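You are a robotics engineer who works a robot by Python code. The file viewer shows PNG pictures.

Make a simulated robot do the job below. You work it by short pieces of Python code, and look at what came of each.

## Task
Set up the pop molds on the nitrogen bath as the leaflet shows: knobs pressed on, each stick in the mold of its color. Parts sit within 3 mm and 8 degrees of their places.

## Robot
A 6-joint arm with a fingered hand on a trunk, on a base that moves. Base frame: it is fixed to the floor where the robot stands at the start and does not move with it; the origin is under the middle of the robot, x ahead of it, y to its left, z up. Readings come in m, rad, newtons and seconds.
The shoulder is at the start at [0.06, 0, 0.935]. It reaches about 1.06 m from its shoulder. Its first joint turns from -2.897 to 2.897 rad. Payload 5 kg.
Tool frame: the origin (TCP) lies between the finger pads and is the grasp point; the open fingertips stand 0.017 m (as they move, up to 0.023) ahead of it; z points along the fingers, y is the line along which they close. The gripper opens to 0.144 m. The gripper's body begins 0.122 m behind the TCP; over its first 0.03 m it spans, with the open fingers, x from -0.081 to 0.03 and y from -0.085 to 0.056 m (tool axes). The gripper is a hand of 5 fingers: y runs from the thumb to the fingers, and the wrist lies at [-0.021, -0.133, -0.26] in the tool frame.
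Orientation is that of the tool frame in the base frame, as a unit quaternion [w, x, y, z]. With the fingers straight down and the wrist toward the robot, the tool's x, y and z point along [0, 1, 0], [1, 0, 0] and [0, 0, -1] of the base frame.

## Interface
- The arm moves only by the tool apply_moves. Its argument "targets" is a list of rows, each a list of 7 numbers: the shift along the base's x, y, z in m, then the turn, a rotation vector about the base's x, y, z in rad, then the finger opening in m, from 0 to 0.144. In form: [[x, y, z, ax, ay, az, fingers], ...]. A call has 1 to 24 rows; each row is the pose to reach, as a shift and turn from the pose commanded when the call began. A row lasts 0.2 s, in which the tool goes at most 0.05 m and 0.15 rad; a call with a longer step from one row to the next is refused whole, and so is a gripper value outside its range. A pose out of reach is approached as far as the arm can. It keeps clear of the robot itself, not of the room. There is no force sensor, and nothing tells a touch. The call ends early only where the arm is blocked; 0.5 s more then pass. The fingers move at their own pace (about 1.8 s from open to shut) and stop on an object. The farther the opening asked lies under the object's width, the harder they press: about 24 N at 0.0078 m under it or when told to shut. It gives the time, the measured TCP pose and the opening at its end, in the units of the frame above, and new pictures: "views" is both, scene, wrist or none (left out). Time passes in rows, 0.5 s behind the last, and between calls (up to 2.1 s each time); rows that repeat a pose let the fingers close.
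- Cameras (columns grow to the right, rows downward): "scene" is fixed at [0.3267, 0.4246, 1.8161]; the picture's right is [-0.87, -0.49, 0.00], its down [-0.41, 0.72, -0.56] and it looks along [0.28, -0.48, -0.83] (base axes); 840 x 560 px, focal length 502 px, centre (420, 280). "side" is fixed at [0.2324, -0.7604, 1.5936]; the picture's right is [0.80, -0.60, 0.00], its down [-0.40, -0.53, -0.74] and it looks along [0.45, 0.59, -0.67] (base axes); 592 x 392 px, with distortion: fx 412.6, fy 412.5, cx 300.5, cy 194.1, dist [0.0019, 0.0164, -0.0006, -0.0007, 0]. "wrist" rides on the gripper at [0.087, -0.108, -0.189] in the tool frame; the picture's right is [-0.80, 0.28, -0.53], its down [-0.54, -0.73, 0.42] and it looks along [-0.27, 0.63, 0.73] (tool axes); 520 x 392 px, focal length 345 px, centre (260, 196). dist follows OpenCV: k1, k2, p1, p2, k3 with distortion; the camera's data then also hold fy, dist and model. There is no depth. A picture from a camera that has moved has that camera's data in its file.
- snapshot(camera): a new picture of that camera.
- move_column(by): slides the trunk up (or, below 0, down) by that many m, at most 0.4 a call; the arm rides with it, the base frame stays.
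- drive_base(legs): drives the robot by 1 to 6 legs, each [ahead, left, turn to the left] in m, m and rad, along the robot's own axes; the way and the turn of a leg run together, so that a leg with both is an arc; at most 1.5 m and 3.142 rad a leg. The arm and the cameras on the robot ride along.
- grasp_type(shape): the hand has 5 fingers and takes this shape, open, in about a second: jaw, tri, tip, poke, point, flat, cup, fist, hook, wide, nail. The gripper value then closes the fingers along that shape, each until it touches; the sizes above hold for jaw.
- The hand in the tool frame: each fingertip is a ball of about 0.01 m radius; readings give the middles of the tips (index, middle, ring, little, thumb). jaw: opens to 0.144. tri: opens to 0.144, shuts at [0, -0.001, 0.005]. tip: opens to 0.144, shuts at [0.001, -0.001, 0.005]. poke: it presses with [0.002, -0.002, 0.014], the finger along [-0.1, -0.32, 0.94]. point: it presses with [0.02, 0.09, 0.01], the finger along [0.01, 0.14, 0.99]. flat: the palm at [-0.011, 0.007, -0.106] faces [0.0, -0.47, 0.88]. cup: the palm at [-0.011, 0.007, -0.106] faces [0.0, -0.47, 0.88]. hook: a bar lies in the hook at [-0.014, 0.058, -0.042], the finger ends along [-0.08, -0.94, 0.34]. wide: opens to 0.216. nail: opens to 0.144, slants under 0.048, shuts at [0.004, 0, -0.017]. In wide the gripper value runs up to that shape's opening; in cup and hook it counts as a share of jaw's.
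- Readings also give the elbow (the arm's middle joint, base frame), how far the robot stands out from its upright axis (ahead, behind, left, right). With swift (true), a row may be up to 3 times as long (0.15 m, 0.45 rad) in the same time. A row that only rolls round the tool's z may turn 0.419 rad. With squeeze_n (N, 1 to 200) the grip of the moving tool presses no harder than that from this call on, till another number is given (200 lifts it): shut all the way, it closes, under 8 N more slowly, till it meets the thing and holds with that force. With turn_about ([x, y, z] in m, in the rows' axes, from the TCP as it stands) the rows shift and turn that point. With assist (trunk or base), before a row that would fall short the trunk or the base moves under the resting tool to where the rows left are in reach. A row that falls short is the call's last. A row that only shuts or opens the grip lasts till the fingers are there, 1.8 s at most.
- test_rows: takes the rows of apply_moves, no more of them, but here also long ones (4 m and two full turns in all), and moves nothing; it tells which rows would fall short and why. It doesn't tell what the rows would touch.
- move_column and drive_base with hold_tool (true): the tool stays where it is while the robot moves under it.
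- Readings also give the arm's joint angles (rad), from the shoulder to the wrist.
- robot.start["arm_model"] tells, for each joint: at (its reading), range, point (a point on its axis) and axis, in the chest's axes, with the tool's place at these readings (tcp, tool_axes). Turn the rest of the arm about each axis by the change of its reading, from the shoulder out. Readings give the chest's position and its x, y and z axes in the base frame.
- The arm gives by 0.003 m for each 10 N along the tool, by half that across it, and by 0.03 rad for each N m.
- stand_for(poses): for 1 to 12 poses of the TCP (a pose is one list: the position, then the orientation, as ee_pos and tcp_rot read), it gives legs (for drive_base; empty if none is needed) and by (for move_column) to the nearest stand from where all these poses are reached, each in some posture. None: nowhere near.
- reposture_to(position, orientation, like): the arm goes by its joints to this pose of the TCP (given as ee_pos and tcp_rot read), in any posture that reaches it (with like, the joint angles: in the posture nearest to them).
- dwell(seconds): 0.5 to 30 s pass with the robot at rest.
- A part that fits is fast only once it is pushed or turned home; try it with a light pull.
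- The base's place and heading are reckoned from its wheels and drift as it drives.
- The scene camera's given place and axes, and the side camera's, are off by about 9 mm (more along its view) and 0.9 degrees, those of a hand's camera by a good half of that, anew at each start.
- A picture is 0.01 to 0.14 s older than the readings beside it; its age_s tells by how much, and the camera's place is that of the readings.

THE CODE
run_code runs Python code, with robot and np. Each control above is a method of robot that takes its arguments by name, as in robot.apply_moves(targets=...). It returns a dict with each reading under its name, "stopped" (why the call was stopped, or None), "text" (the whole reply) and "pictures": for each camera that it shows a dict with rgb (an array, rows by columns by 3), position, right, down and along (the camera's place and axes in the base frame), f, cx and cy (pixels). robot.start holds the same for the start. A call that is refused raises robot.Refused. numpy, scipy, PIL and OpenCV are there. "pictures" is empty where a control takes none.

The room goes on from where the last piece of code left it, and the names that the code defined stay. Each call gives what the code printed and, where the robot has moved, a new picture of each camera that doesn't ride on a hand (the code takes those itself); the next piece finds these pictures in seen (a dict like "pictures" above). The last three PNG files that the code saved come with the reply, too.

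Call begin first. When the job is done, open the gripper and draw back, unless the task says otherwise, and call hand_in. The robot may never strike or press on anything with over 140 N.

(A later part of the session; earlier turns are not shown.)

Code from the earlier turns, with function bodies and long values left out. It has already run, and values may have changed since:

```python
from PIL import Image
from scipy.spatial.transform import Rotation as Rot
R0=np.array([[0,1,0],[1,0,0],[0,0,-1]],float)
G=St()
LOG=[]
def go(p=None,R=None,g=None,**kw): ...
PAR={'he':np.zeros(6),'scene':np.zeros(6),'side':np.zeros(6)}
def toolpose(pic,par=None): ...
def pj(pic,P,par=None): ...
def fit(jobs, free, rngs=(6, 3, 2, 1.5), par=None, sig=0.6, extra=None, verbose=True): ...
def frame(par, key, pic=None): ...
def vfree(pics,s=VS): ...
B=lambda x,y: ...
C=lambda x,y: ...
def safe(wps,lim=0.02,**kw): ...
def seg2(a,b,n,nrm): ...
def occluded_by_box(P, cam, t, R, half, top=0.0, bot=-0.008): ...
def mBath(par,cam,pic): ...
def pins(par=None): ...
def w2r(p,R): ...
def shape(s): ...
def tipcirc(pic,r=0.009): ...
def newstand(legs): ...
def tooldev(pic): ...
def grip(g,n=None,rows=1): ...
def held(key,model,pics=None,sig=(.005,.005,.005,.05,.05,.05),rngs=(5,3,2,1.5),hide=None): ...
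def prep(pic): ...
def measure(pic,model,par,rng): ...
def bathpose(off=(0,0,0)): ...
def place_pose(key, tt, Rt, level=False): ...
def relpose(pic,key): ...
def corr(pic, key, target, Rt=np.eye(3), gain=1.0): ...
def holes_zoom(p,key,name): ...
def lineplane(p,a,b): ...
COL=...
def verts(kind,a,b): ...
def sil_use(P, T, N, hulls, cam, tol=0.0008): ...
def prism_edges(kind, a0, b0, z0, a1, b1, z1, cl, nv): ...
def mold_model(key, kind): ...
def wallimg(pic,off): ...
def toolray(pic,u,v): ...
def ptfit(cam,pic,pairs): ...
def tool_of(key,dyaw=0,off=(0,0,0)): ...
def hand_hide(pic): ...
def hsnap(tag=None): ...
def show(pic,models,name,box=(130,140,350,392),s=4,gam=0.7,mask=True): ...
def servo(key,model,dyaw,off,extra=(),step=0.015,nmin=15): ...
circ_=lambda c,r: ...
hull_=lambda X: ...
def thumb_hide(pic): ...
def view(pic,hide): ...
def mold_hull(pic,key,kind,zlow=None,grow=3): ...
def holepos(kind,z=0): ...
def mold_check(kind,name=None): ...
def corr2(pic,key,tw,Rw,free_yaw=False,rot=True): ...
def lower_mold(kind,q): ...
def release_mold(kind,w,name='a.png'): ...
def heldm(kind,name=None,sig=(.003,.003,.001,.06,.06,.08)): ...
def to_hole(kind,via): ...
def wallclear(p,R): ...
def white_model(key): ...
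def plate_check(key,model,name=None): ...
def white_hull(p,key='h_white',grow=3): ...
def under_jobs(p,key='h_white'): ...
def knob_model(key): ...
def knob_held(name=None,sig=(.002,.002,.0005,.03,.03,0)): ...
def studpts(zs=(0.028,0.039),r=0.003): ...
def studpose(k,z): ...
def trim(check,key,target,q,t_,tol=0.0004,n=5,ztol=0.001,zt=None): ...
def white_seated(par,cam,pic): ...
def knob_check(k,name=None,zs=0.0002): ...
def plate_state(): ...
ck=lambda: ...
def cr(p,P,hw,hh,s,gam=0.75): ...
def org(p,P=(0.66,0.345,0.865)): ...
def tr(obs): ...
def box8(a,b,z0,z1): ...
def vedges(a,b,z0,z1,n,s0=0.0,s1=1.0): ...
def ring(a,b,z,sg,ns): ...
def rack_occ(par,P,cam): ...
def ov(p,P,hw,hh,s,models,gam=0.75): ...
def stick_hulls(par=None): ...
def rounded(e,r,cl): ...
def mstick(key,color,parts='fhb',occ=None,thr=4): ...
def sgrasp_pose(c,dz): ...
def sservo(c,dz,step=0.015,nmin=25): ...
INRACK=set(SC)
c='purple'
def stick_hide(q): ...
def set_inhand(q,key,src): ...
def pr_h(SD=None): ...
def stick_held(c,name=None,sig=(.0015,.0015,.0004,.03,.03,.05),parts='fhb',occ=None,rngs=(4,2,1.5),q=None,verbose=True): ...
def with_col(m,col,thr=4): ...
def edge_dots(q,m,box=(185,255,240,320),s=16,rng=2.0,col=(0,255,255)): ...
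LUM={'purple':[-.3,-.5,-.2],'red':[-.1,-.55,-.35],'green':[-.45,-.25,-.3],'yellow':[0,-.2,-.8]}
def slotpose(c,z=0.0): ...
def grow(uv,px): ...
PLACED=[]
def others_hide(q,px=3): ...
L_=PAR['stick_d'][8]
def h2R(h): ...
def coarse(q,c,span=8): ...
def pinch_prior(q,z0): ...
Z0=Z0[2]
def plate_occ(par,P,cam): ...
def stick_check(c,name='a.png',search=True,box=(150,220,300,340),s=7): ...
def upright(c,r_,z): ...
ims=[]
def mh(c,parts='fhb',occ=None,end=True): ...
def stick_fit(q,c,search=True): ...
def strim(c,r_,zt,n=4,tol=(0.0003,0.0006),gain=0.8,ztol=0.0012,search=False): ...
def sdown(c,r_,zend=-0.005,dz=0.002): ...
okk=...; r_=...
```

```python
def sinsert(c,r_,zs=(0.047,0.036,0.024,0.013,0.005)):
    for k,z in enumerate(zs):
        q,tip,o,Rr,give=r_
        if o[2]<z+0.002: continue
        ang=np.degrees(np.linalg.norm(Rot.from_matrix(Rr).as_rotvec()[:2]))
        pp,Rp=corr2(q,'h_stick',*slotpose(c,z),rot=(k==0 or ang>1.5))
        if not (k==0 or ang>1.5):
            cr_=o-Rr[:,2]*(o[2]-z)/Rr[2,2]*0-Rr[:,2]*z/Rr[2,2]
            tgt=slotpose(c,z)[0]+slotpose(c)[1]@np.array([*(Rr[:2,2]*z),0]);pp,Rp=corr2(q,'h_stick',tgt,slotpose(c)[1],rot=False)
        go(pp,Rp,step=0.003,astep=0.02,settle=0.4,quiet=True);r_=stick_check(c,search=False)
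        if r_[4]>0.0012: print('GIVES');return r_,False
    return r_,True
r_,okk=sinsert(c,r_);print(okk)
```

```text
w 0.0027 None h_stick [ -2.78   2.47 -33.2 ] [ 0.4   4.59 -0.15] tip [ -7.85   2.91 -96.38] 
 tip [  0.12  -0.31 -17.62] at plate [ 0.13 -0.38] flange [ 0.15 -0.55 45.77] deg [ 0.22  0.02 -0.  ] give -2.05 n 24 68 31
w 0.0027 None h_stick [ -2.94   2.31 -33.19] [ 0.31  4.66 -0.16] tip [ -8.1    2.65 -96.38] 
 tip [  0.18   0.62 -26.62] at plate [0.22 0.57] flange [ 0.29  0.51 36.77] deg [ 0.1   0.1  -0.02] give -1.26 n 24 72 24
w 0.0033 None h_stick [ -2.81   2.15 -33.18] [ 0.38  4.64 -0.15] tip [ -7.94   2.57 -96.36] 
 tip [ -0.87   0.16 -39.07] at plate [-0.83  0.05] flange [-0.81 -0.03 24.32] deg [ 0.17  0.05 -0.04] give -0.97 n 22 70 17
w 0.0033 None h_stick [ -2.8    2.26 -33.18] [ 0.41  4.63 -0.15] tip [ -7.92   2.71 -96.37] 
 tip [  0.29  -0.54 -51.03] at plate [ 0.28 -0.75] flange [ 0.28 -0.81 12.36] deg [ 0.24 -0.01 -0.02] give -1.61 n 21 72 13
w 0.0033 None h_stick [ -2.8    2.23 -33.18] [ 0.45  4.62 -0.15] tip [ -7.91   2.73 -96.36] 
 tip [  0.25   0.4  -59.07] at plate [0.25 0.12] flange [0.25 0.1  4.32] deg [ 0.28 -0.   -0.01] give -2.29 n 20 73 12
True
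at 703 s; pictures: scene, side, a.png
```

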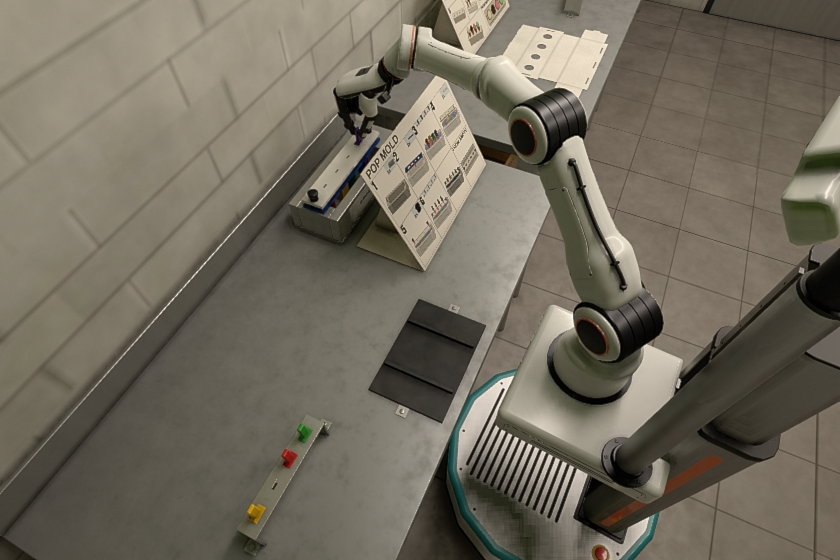

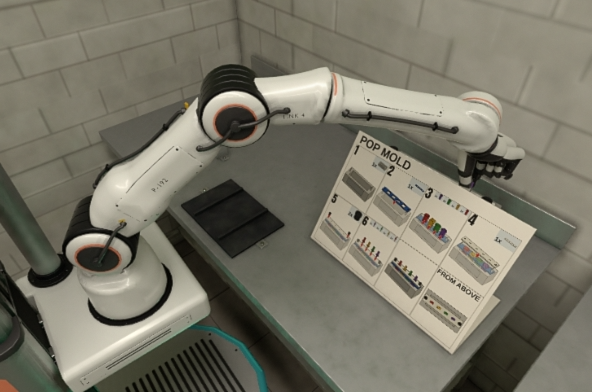

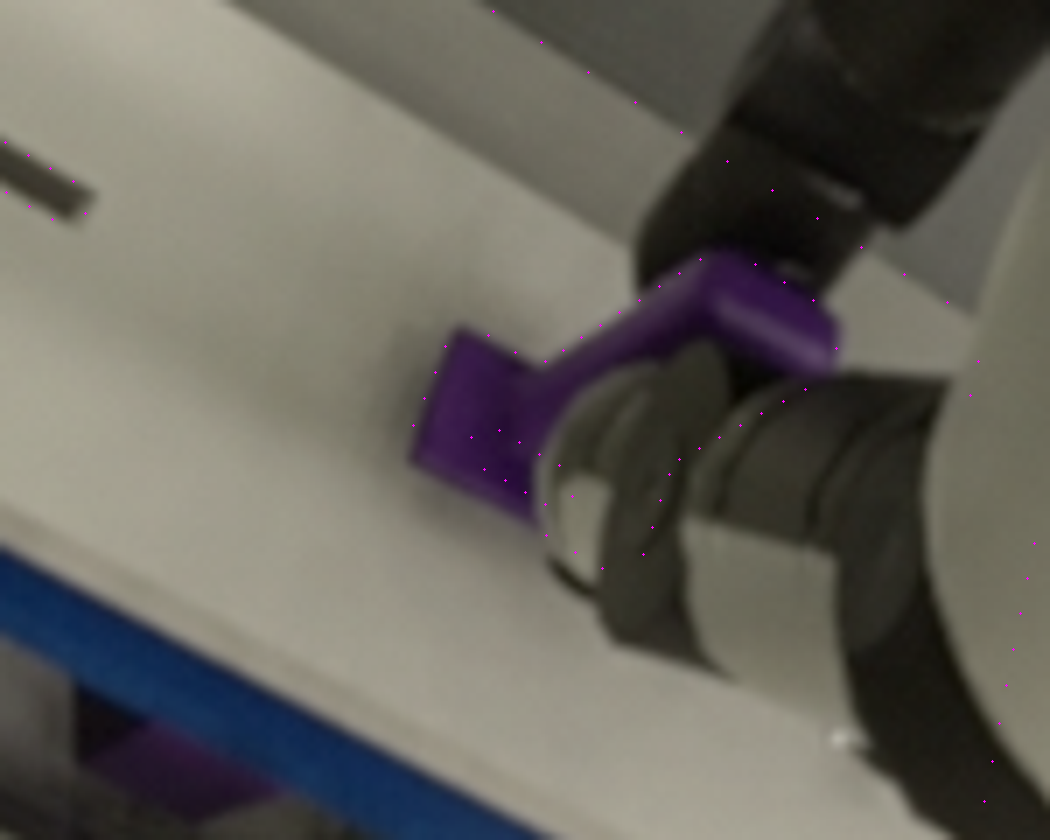

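```python
def srelease(c,r_):
    for i in range(3):
        q,tip,o,Rr,give=r_
        if o[2]<0.0012: break
        d=np.array([*np.clip(-0.6*o[:2],-0.0005,0.0005),0.0006-o[2]])
        go(G.p+slotpose(c)[1]@d,step=0.0015,settle=0.6,quiet=True);r_=stick_check(c,search=False)
    grip(0.03,None,2)
    go(G.p+[0,0,0.045],step=0.008,settle=0.8,quiet=True)
    PLACED.append(c)
    t,R=slotpose(c,0.0006);PAR['p_'+c]=np.array([*t,0,0,PAR['white'][5]])
    return placed_check([c])
def mp(c): return with_col(mstick('p_'+c,c,'fh'),LUM[c],5)
def placed_check(cs,name='a.png',box=(100,170,320,370),s=5):
    q=hsnap('placed');q['occ']=['blue','white'];qp=view(q,q['hide']+others_hide(q))
    fit([(qp,white_seated),(qp,mBath)],vfree([q],[0.001,0.001,0.0007]+[0.0015]*3),rngs=(4,2,1.5))
    for c in cs:
        fit([(q,mp(c))],{'p_'+c:[.002,.002,.0007,.03,.03,.08]},rngs=(3,2,1.5))
        t,R=frame(PAR,'p_'+c);ts,Rs=slotpose(c);print(c,'rel slot mm',np.round((t-ts)@Rs*1000,2),'deg',np.round(np.degrees(Rot.from_matrix(Rs.T@R).as_rotvec()),2))
    show(q,[mp(c) for c in cs]+[white_seated],name,box,s,0.8,False);return q
q=srelease(c,r_)
```

```text
w 0.0033 None h_stick [ -2.72   2.36 -33.18] [ 0.46  4.63 -0.15] tip [ -7.83   2.87 -96.36] 
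 tip [  0.13   0.3  -62.22] at plate [0.14 0.01] flange [0.14 0.   1.17] deg [ 0.26  0.01 -0.01] give -1.72 n 20 73 12
w 0.0286 tips [[0.0001, 0.0252, 0.0062], [-0.012, -0.0057, -0.0681], [-0.0349, -0.0093, -0.0786], [-0.0515, -0.0107, -0.0893], [-0.0002, -0.0267, 0.005]] [ 0.0006 -0.0017 -0.0019]
n,med|r|: [(251, 23, 0.17), (251, 74, 0.08)]
n,med|r|: [(251, 25, 0.11)]
purple rel slot mm [ 0.16 -0.12  0.76] deg [ 0.03  0.71 -0.08]
at 708 s; pictures: scene, side, a.png
```

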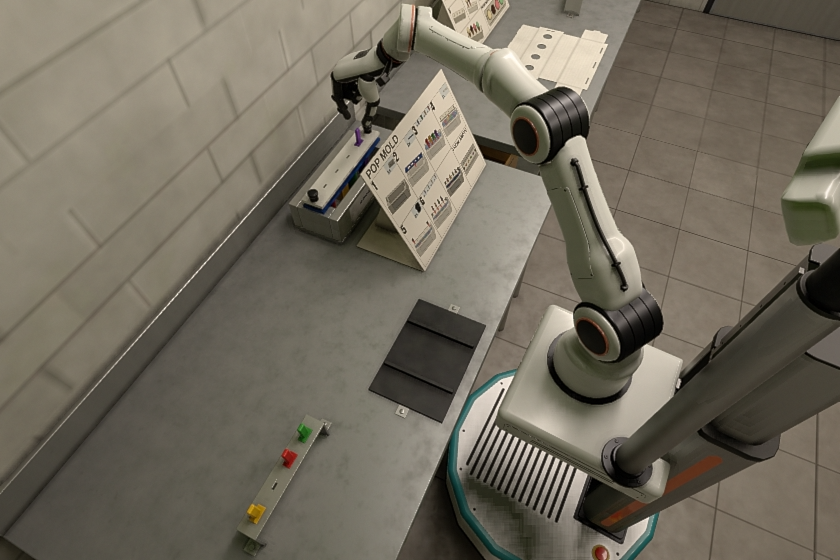

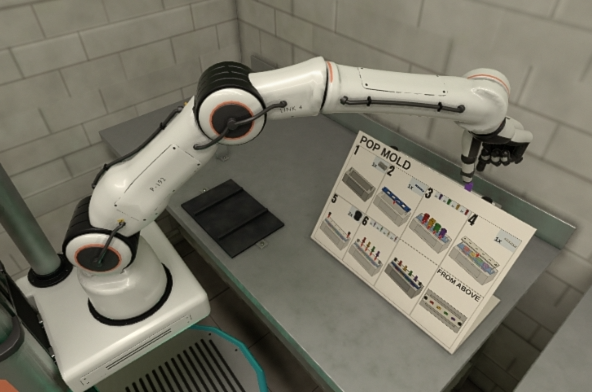

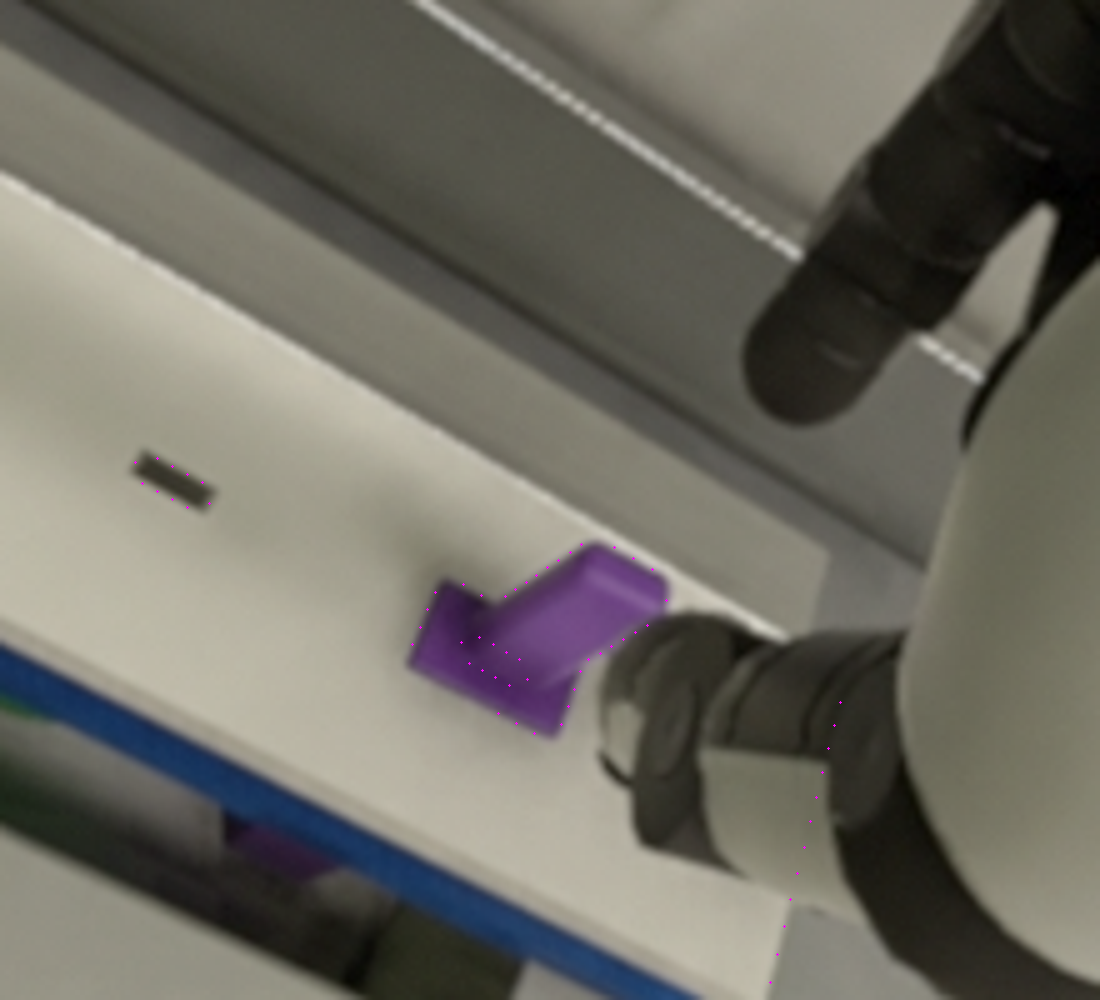

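```python
def to_rack(c):
    pw,Rw=sgrasp_pose(c,0.08);p,R=w2r(pw,Rw)
    safe([(np.array([G.p[0],G.p[1],1.04]),G.R),((0.972,-0.14,1.045),G.R),((0.93,-0.04,1.045),G.R),((0.80,0.12,1.03),R),(p,R)],step=0.04,settle=0.2)
    G.bias=np.array([0.001,0.0007,0.0008])
    for dz in (0.055,0.03):
        q,e=sservo(c,dz,nmin=8);G.bias=G.bias-0.7*e
    return q,e
c='green'
q,e=to_rack(c)
```

```text
min clearances [0.041 0.107 0.077 0.054 0.234 0.171]
t 714.3 pos [0.6623 0.2647 0.985 ] dp(mm) [ 0.6 -0.6 -2.2] dR(deg) [ 0.14 -0.02  0.29] w 0.0286 q [-0.949, 0.089, 0.0, 1.957, -1.087, 0.927, 1.206]  
n,med|r|: [(252, 19, 0.27), (252, 31, 0.21), (252, 22, 0.15)]
 err mm [-0.77 -0.66 -0.79] deg [-0.04 -0.13  0.25] n 19
n,med|r|: [(253, 15, 0.39), (253, 35, 0.26), (253, 23, 0.13)]
 err mm [ 0.37 -0.9   0.29] deg [-0.03 -0.09  0.22] n 15
at 717 s; pictures: scene, side, a.png
```

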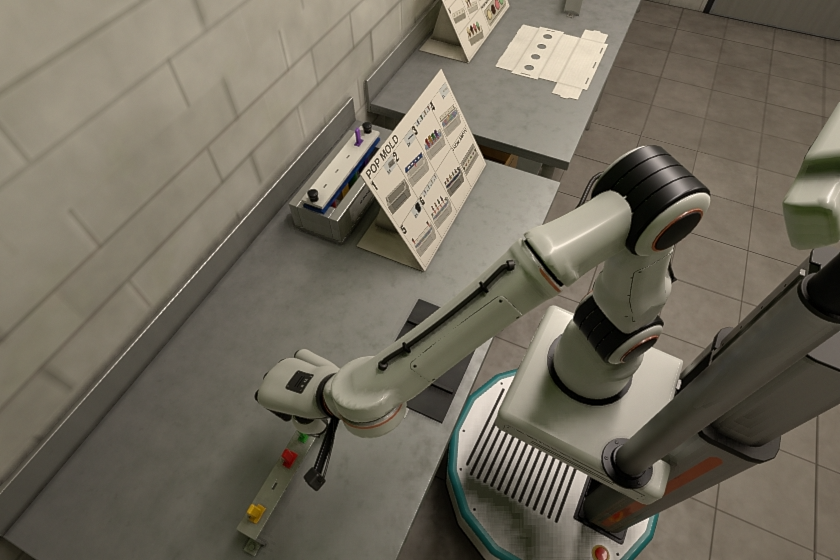

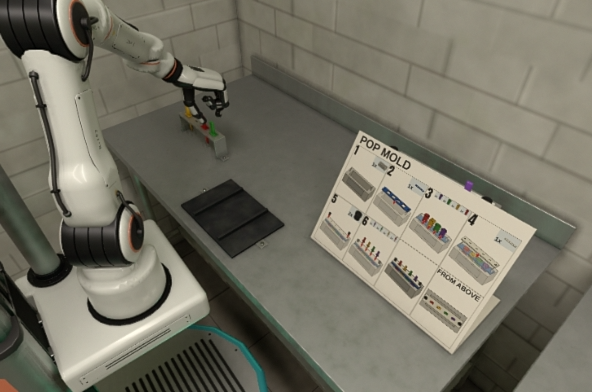

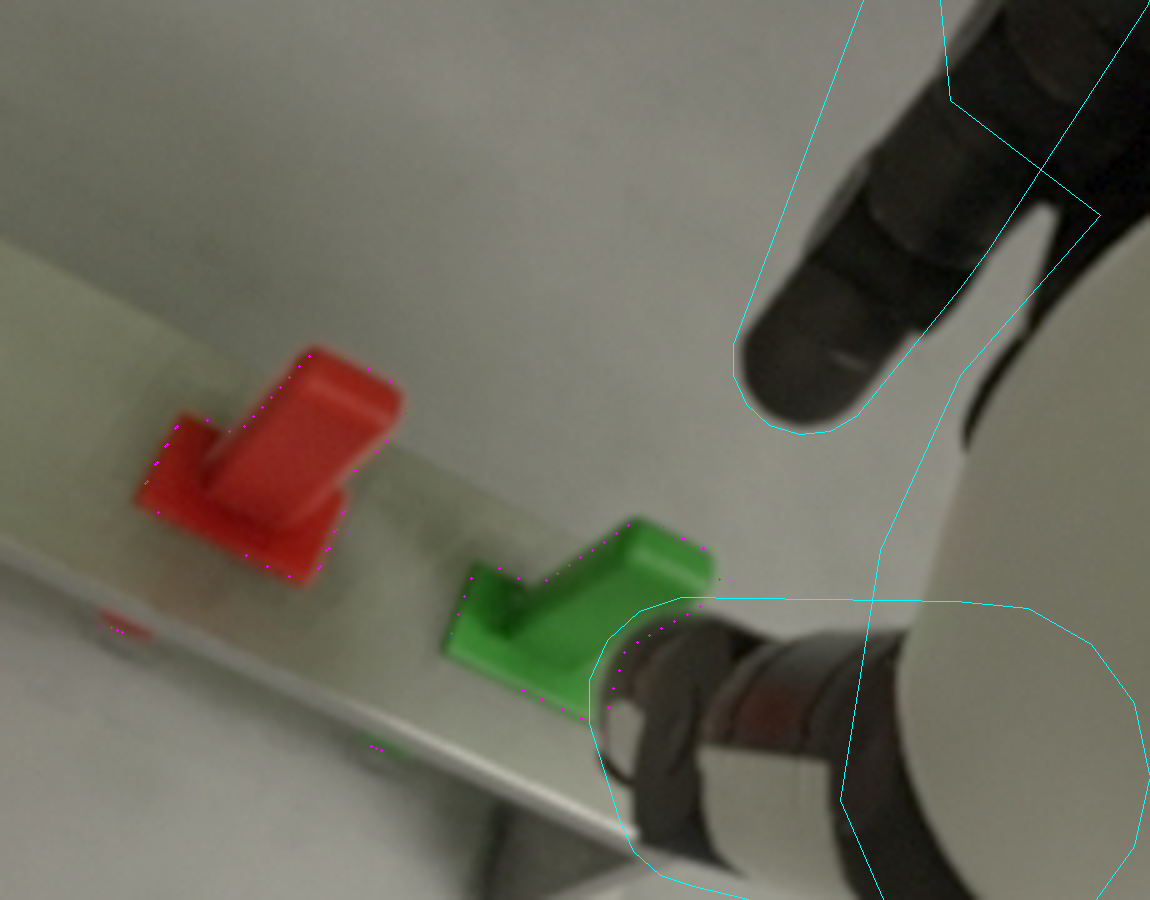

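```python
def spick(c):
    global Z0
    q,e=sservo(c,0.0,step=0.008,nmin=8)
    for i in range(3):
        if np.abs(e[:2]).max()<0.0007: break
        G.bias=G.bias-0.7*e;q,e=sservo(c,0.0,step=0.008,nmin=8)
    assert np.abs(e[:2]).max()<0.0012
    set_inhand(q,'h_stick','s_'+c);pr_h()
    grip(0.016,7,1);grip(0,7,4);r=grip(0,10,4)
    tips=np.array(r['fingertips']);Z0=((R0@tips[[0,4]].mean(0)-PAR['h_stick'][:3])@h2R(PAR['h_stick']))[2];print('Z0',Z0)
    go(G.p+[0,0,0.02],step=0.004,settle=0.4,quiet=True)
    q=hsnap('lift');show(q,[mstick('h_stick',c,occ=rack_occ)],'a.png',(170,220,310,330),6,0.6,False)
    i,uv,n=measure(view(q,stick_hide(q)),mh(c,'fh',end=True),PAR,3);print('n',len(i),G.last['gripper_width'])
    assert len(i)>=6
    go(G.p+[0,0,0.07],step=0.006,settle=0.6,quiet=True)
    INRACK.discard(c)
    q=hsnap('held');qm=view(q,stick_hide(q));m=mh(c);b=coarse(q,c)
    fit([(qm,m)],{'h_stick':[.002,.002,.002,.03,.03,.04]},rngs=(2.5,1.5,1.5),extra=pinch_prior(q,Z0));print(np.round(b,2),G.last['gripper_width']);pr_h()
    show(qm,[m],'b.png',(170,220,310,330),8,0.6,False)
spick(c)
```

```text
n,med|r|: [(254, 11, 0.21), (254, 34, 0.3), (254, 26, 0.15)]
 err mm [0.06 0.57 0.33] deg [-0.01 -0.1   0.27] n 11
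h_stick [ -3.48   0.09 -35.2 ] [0.17 5.08 2.91] tip [ -9.09   0.29 -98.35] 
w 0.0144 tips [[0.0011, 0.0184, 0.0064], [-0.0131, -0.0063, -0.0671], [-0.0357, -0.0098, -0.0782], [-0.0507, -0.0117, -0.0884], [-0.0002, -0.0184, 0.0042]] [-0.0005 -0.0006  0.0007]
w 0.0044 tips [[0.003, 0.0111, 0.006], [-0.0118, -0.0053, -0.0811], [-0.035, -0.0084, -0.0914], [-0.0516, -0.0072, -0.0986], [-0.0004, -0.0137, 0.004]] [-0.0005 -0.0006  0.0007]
w 0.0053 tips [[0.003, 0.0111, 0.006], [-0.0123, -0.0032, -0.0829], [-0.0351, -0.0053, -0.0937], [-0.0521, -0.0081, -0.1001], [-0.0003, -0.013, 0.0038]] [-0.0005 -0.0006  0.0007]
Z0 0.030403512573021773
n 17 0.0051
n,med|r|: [(256, 50, 0.07)]
[ 1.16  0.   -1.5 ] 0.0034
h_stick [ -2.89   1.07 -35.19] [-0.54  3.74  2.1 ] tip [ -7.03   0.47 -98.44]
at 727 s; pictures: scene, side, a.png, b.png
```

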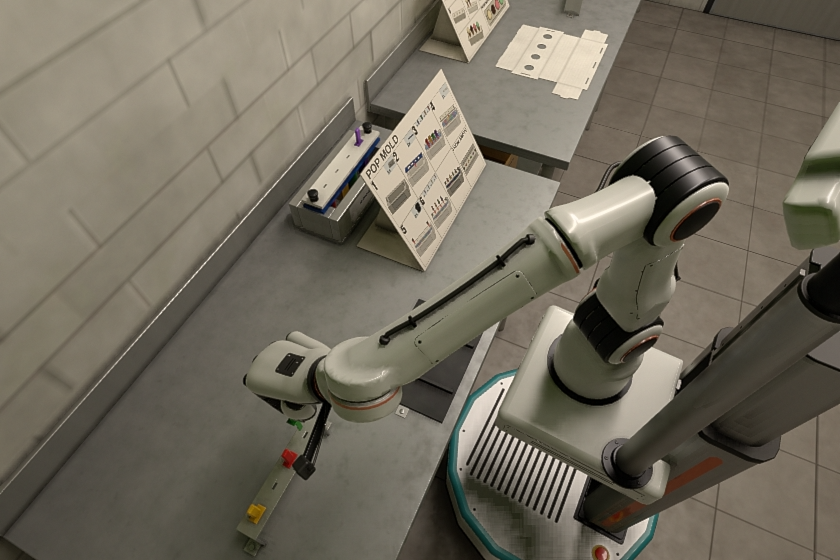

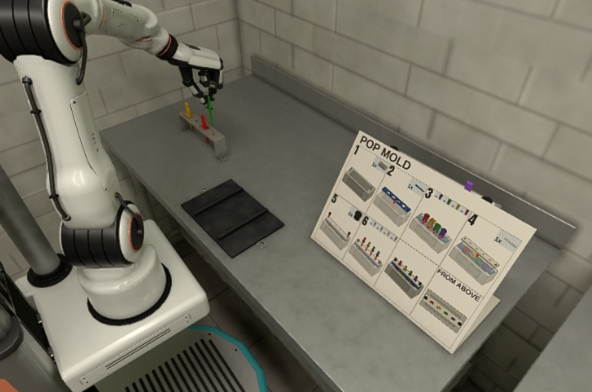

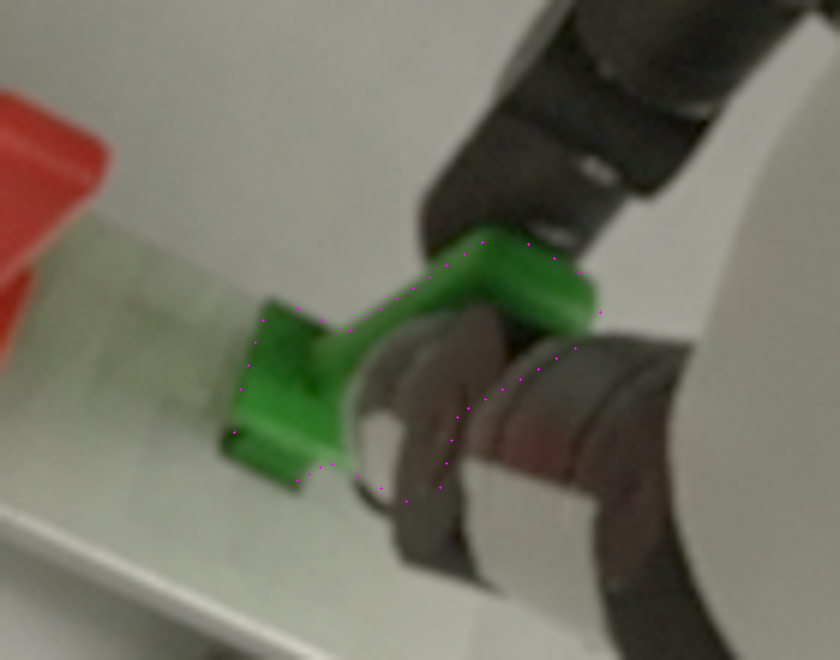

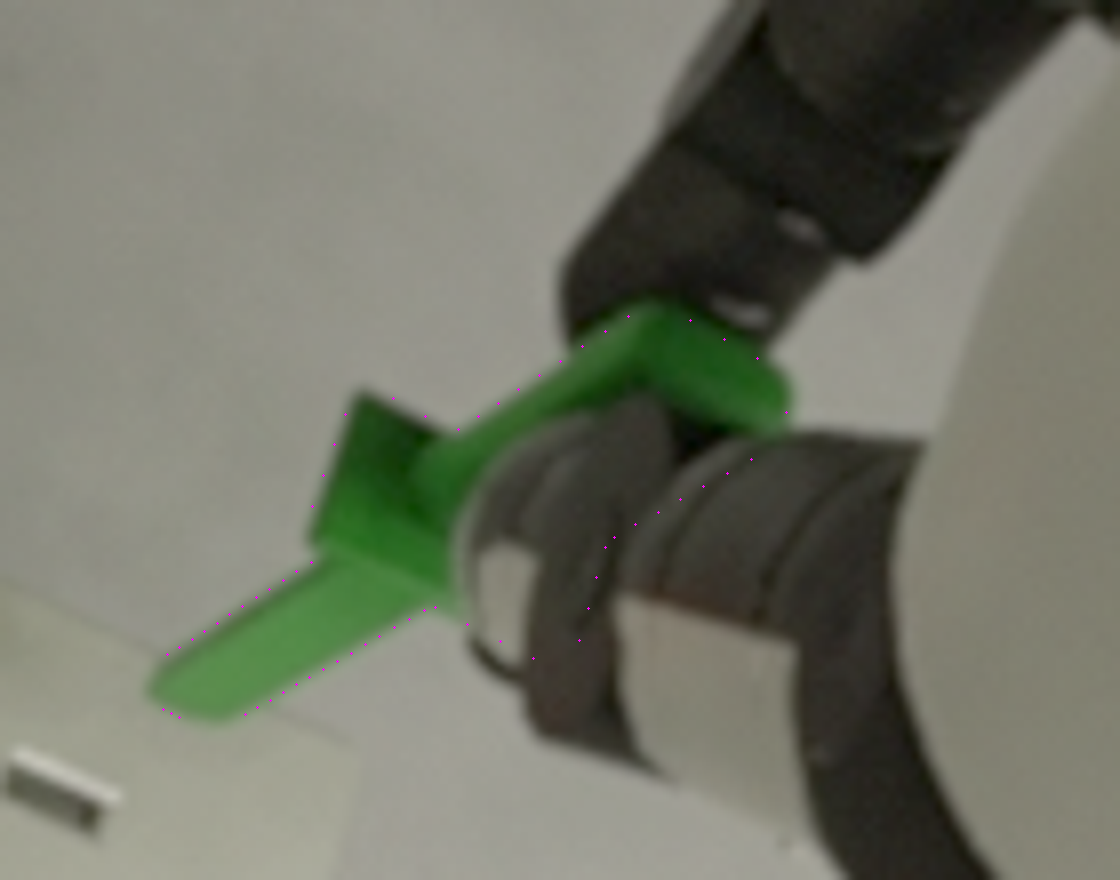

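```python
def scarry(c):
    pw,Rw=place_pose('h_stick',*slotpose(c,L_+0.02));p,R=w2r(pw,Rw);print(p,np.degrees(Rot.from_matrix(R@R0.T).as_rotvec()))
    pl=p+[0,0,0.026];z=pl[2]
    safe([(G.p+[0,0,0.05],G.R),((0.80,0.12,z),R),((0.93,-0.04,z),R),((0.970,-0.14,z),R),(pl,R),(p,R)],step=0.025,settle=1.0)
    r_=stick_check(c)
    r_=upright(c,r_,0.013)
    return r_
r_=scarry(c)
```

```text
[ 0.9812 -0.3611  1.0416] [ 0.6229 -3.7469  2.6626]
min clearances [0.041 0.13  0.094 0.055 0.232 0.172]
t 736.8 pos [ 0.9791 -0.362   1.0403] dp(mm) [-2.1 -0.9 -1.3] dR(deg) [-0.05 -0.06  0.01] w 0.0042 q [0.422, 0.579, 0.0, 1.136, 0.168, 0.951, -0.906]  
w 0.0042 [1.11 0.   0.  ] h_stick [ -3.37   1.54 -34.96] [-0.57  3.28  1.41] tip [ -7.     0.91 -98.24] 
 tip [-1.8   0.03 17.88] at plate [-1.8   0.03] flange [-2.34  0.18 81.27] deg [-0.13 -0.49 -0.67] give -2.72 n 28 68 50
w 0.0042 [ 1.09 -0.5   0.  ] h_stick [ -3.37   1.53 -34.91] [-0.34  3.61  1.03] tip [ -7.36   1.16 -98.18] 
 tip [ 0.73  1.44 14.26] at plate [0.73 1.44] flange [ 0.83  0.81 77.65] deg [ 0.57  0.1  -0.53] give -1.51 n 28 90 49
at 738 s; pictures: scene, side, a.png
```

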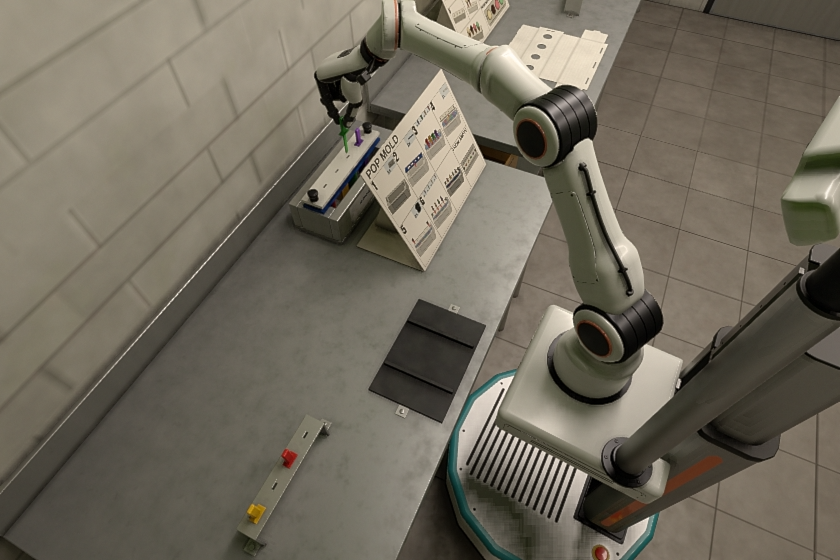

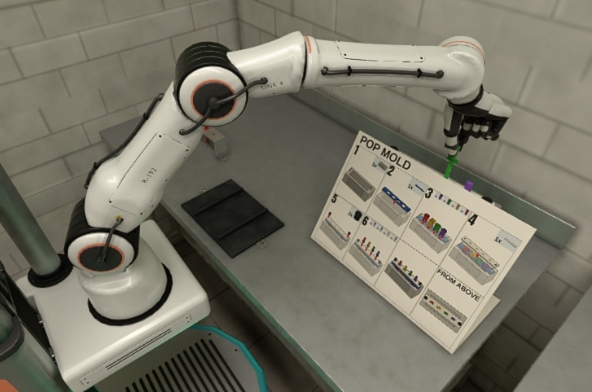

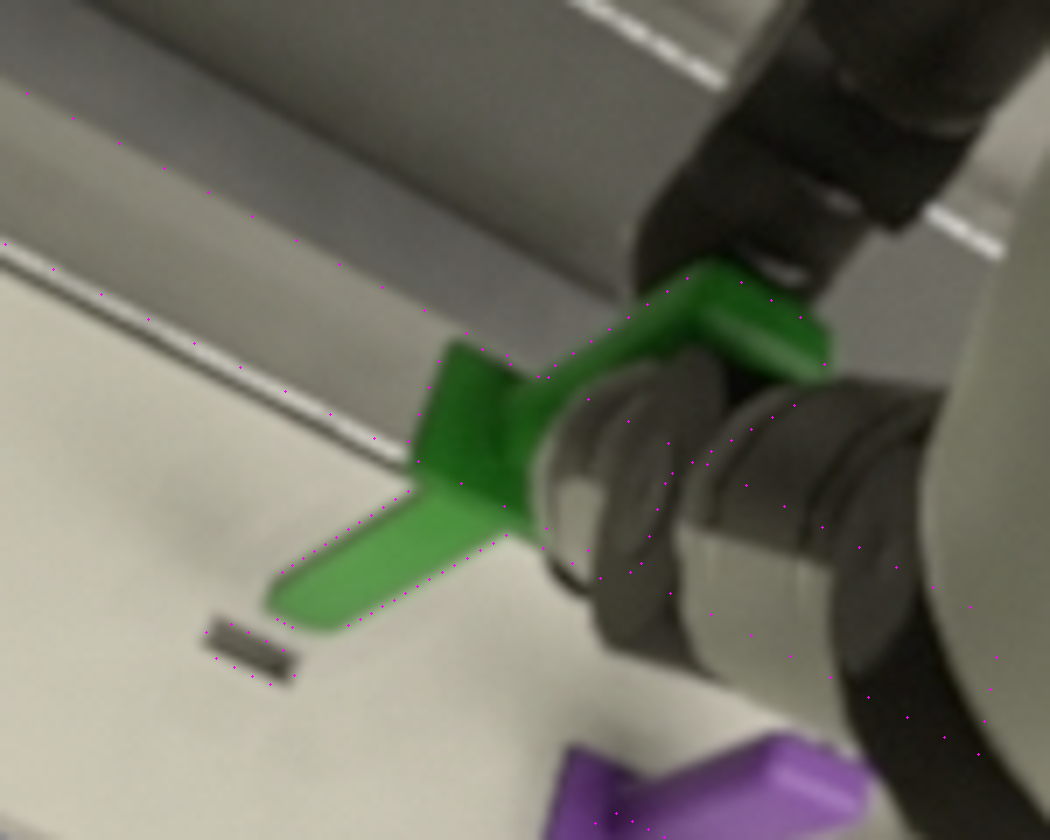

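```python
def senter(c,r_):
    r_,okk=strim(c,r_,0.007,n=1)
    if okk: r_,okk=strim(c,r_,0.003,n=4,tol=(0.00045,0.0008))
    if okk: r_,okk=sdown(c,r_)
    print(okk)
    show(view(r_[0],[]),[mh(c,occ=plate_occ),white_seated],'b.png',(175,260,245,320),14,0.8,False)
    return r_,okk
r_,okk=senter(c,r_)
```

```text
w 0.0042 None h_stick [ -3.35   1.54 -34.91] [-0.33  3.63  1.01] tip [ -7.36   1.17 -98.17] 
 tip [1.12 0.01 6.87] at plate [1.12 0.01] flange [ 1.24 -0.53 70.26] deg [ 0.49  0.11 -0.62] give -1.65 n 28 63 40
w 0.0042 None h_stick [ -3.34   1.56 -34.9 ] [-0.34  3.65  0.98] tip [ -7.38   1.19 -98.16] 
 tip [-0.2  -0.56  3.01] at plate [-0.2  -0.56] flange [-0.1  -1.11 66.4 ] deg [ 0.49  0.1  -0.61] give -1.64 n 22 68 40
w 0.0042 None h_stick [ -3.3    1.53 -34.9 ] [-0.33  3.67  0.96] tip [ -7.36   1.17 -98.16] 
 tip [-0.35 -0.26  0.15] at plate [-0.35 -0.26] flange [-0.16 -0.89 63.54] deg [ 0.56  0.17 -0.63] give -2.51 n 22 68 39
w 0.0042 None h_stick [ -3.29   1.55 -34.89] [-0.33  3.7   0.93] tip [ -7.38   1.18 -98.15] 
 tip [-0.03  0.24 -1.34] at plate [-0.03  0.22] flange [ 0.19 -0.34 62.05] deg [ 0.52  0.21 -0.65] give -2.01 n 22 68 39
w 0.0042 None h_stick [ -3.26   1.53 -34.89] [-0.32  3.72  0.91] tip [ -7.38   1.17 -98.14] 
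 tip [-0.17  0.5  -2.77] at plate [-0.16  0.48] flange [ 0.06 -0.09 60.62] deg [ 0.54  0.21 -0.69] give -1.44 n 21 69 39
w 0.0042 None h_stick [ -3.25   1.52 -34.88] [-0.31  3.74  0.89] tip [ -7.39   1.18 -98.14] 
 tip [ 0.73  0.11 -5.47] at plate [0.75 0.06] flange [ 0.96 -0.51 57.92] deg [ 0.57  0.21 -0.7 ] give -2.15 n 21 68 39
True
at 745 s; pictures: scene, side, a.png, b.png
```

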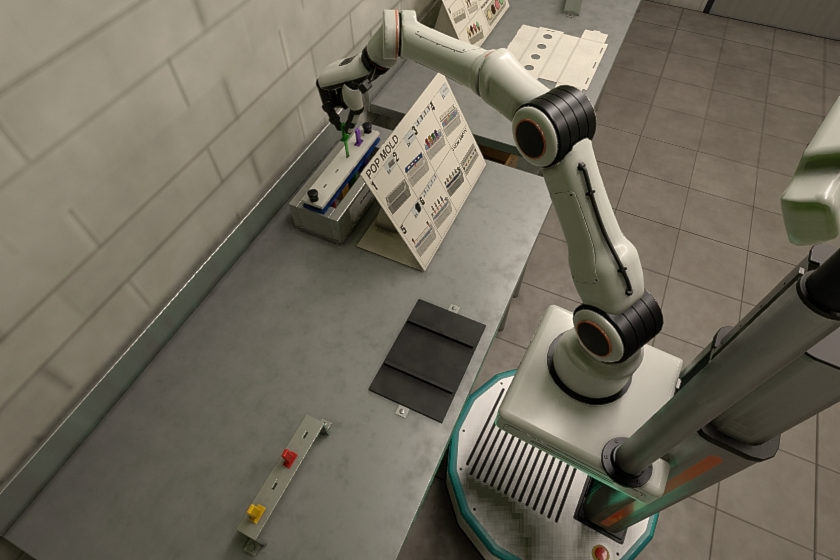

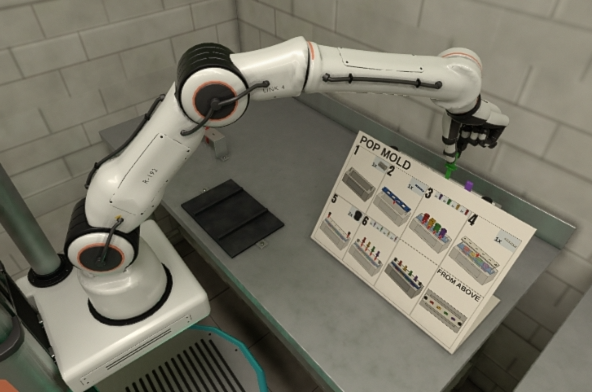

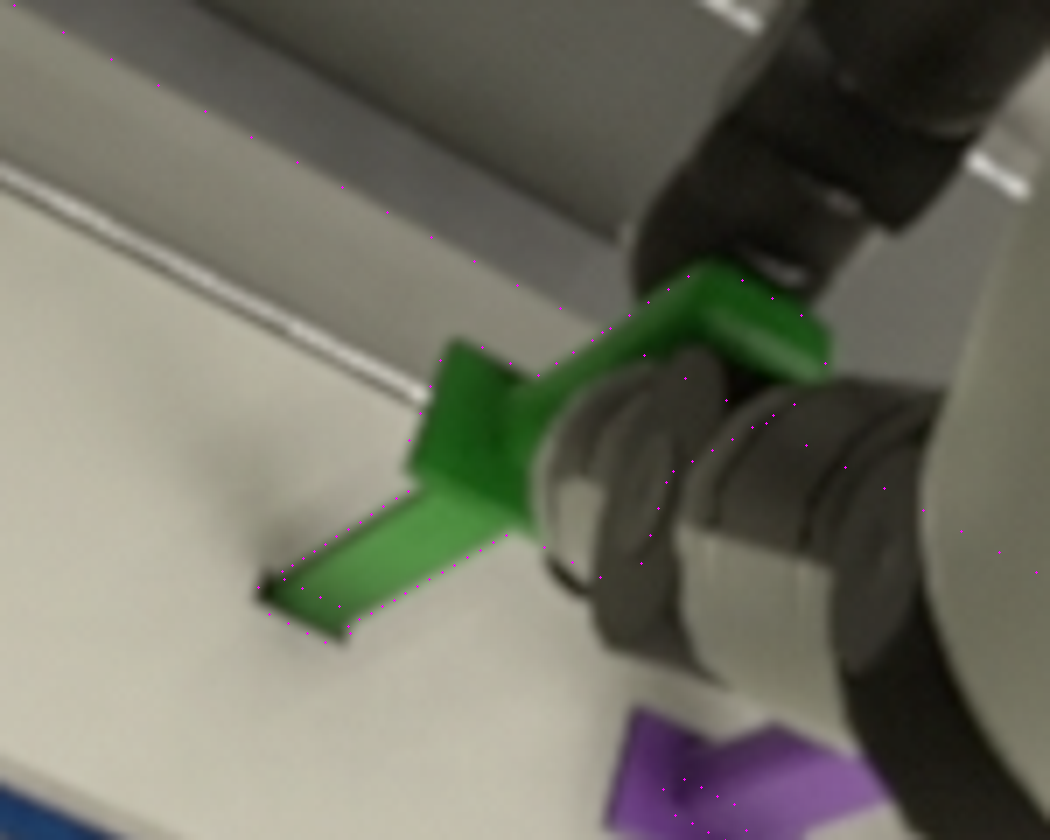

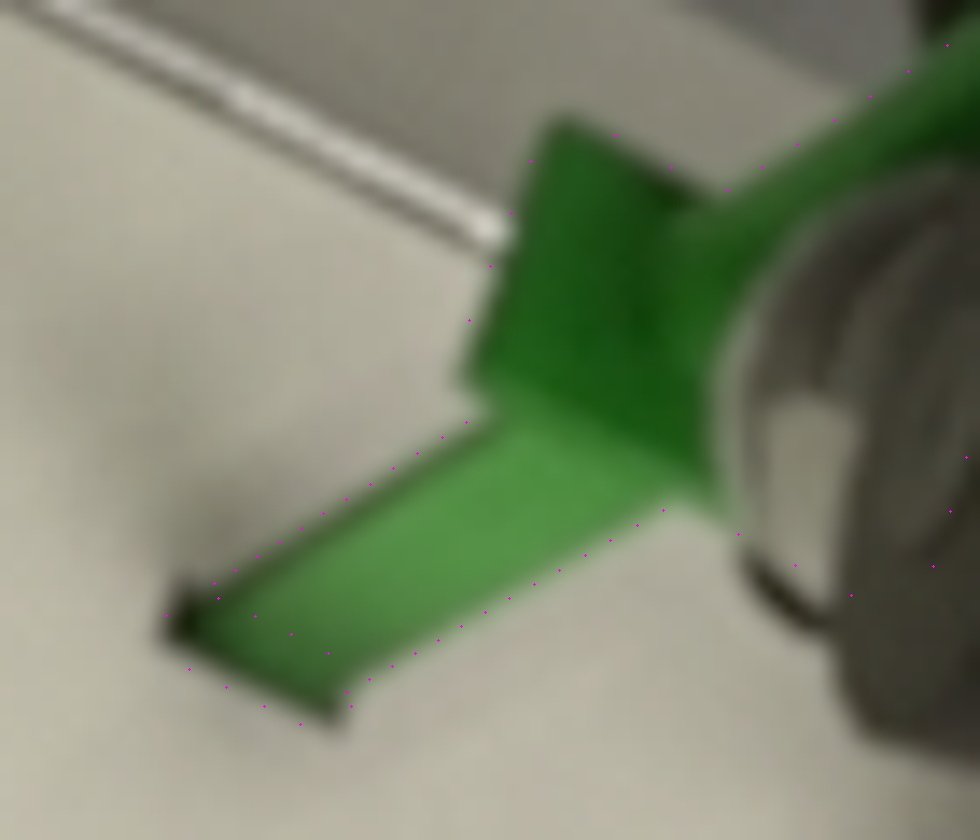

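```python
r_,okk=sinsert(c,r_);print(okk)
if okk: q=srelease(c,r_)
```

```text
w 0.0042 None h_stick [ -3.     1.68 -34.87] [-0.11  3.63  0.88] tip [ -7.01   1.55 -98.14] 
 tip [ -0.34  -0.32 -15.89] at plate [-0.38 -0.29] flange [-0.52 -0.23 47.51] deg [-0.08 -0.16  0.3 ] give -1.66 n 21 70 32
w 0.0042 None h_stick [ -3.08   1.53 -34.87] [-0.12  3.65  0.87] tip [ -7.11   1.4  -98.13] 
 tip [  0.25   0.09 -28.08] at plate [0.18 0.12] flange [ 0.1   0.15 35.31] deg [-0.06 -0.13  0.3 ] give -2.35 n 20 69 23
w 0.0042 None h_stick [ -3.04   1.54 -34.86] [-0.11  3.66  0.86] tip [ -7.09   1.41 -98.13] 
 tip [ -0.11  -0.25 -38.68] at plate [-0.22 -0.21] flange [-0.28 -0.19 24.71] deg [-0.06 -0.15  0.31] give -1.64 n 20 72 17
w 0.0041 None h_stick [ -2.94   1.68 -34.86] [-0.09  3.65  0.85] tip [ -6.98   1.59 -98.13] 
 tip [ -0.06  -0.73 -51.07] at plate [-0.19 -0.75] flange [-0.22 -0.75 12.32] deg [ 0.02 -0.15  0.32] give -2.33 n 20 72 13
w 0.0041 None h_stick [ -2.99   1.68 -34.86] [-0.05  3.65  0.86] tip [ -7.03   1.63 -98.13] 
 tip [  0.36   0.08 -57.95] at plate [0.22 0.05] flange [0.21 0.05 5.44] deg [ 0.02 -0.13  0.3 ] give -1.88 n 21 72 13
True
w 0.0044 None h_stick [ -3.05   1.6  -34.86] [-0.04  3.67  0.87] tip [ -7.11   1.56 -98.12] 
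 tip [  0.83   0.35 -62.26] at plate [0.67 0.29] flange [0.67 0.29 1.13] deg [ 0.06 -0.15  0.32] give -1.35 n 21 71 16
w 0.0299 tips [[0.0009, 0.0258, 0.0063], [-0.0122, -0.005, -0.0683], [-0.0351, -0.0108, -0.0789], [-0.0508, -0.0119, -0.0878], [0.0, -0.0259, 0.0042]] [ 0.0006 -0.0022  0.0001]
n,med|r|: [(271, 21, 0.14), (271, 76, 0.05)]
n,med|r|: [(271, 25, 0.12)]
green rel slot mm [0.77 0.04 0.81] deg [ 0.22  1.24 -0.37]
at 757 s; pictures: scene, side, a.png
```

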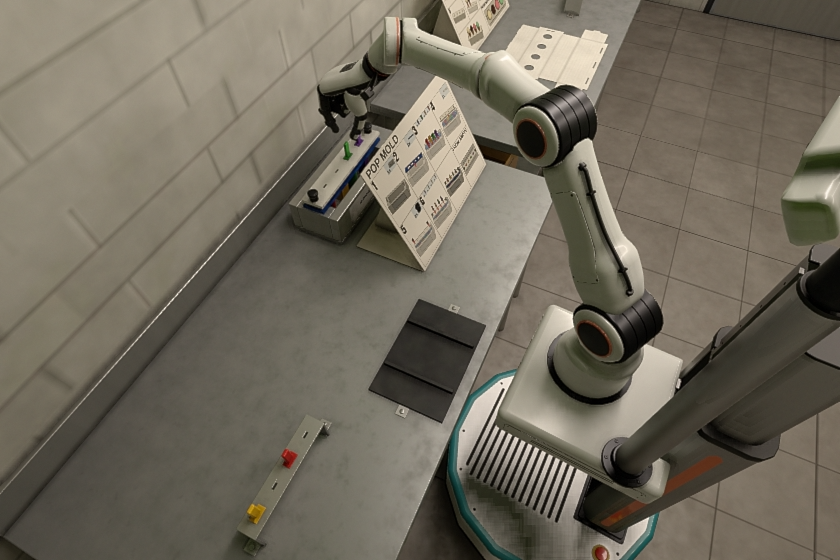

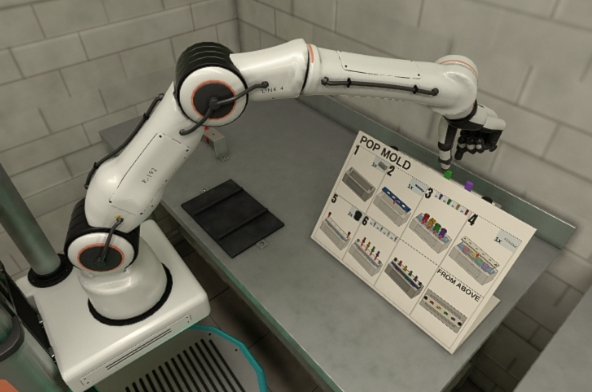

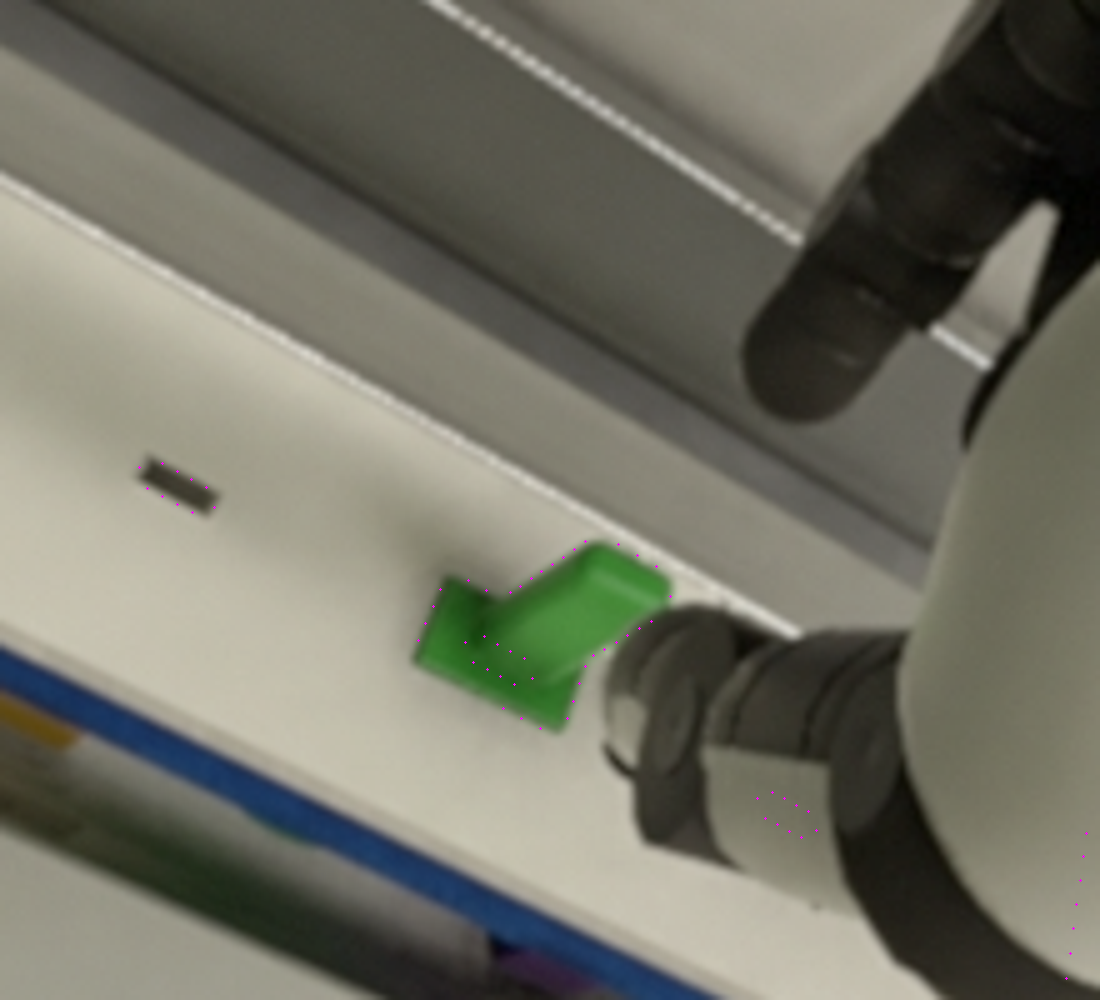

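```python
c='yellow'
q,e=to_rack(c)
```

```text
min clearances [0.041 0.111 0.08  0.054 0.23  0.168]
t 763.3 pos [0.6491 0.4159 0.9854] dp(mm) [-2.2  0.4 -1. ] dR(deg) [-0.01 -0.02 -0.04] w 0.0299 q [-1.121, 0.421, 0.0, 1.515, -1.114, 1.155, 1.173]  
n,med|r|: [(272, 0, None), (272, 17, 0.13)]
 err mm [-0.27  0.91  0.52] deg [ 0.04 -0.02  0.01] n 17
n,med|r|: [(273, 3, 0.47), (273, 22, 0.13)]
 err mm [ 1.   -0.93 -0.2 ] deg [ 0.04 -0.07  0.01] n 19
at 766 s; pictures: scene, side, a.png
```

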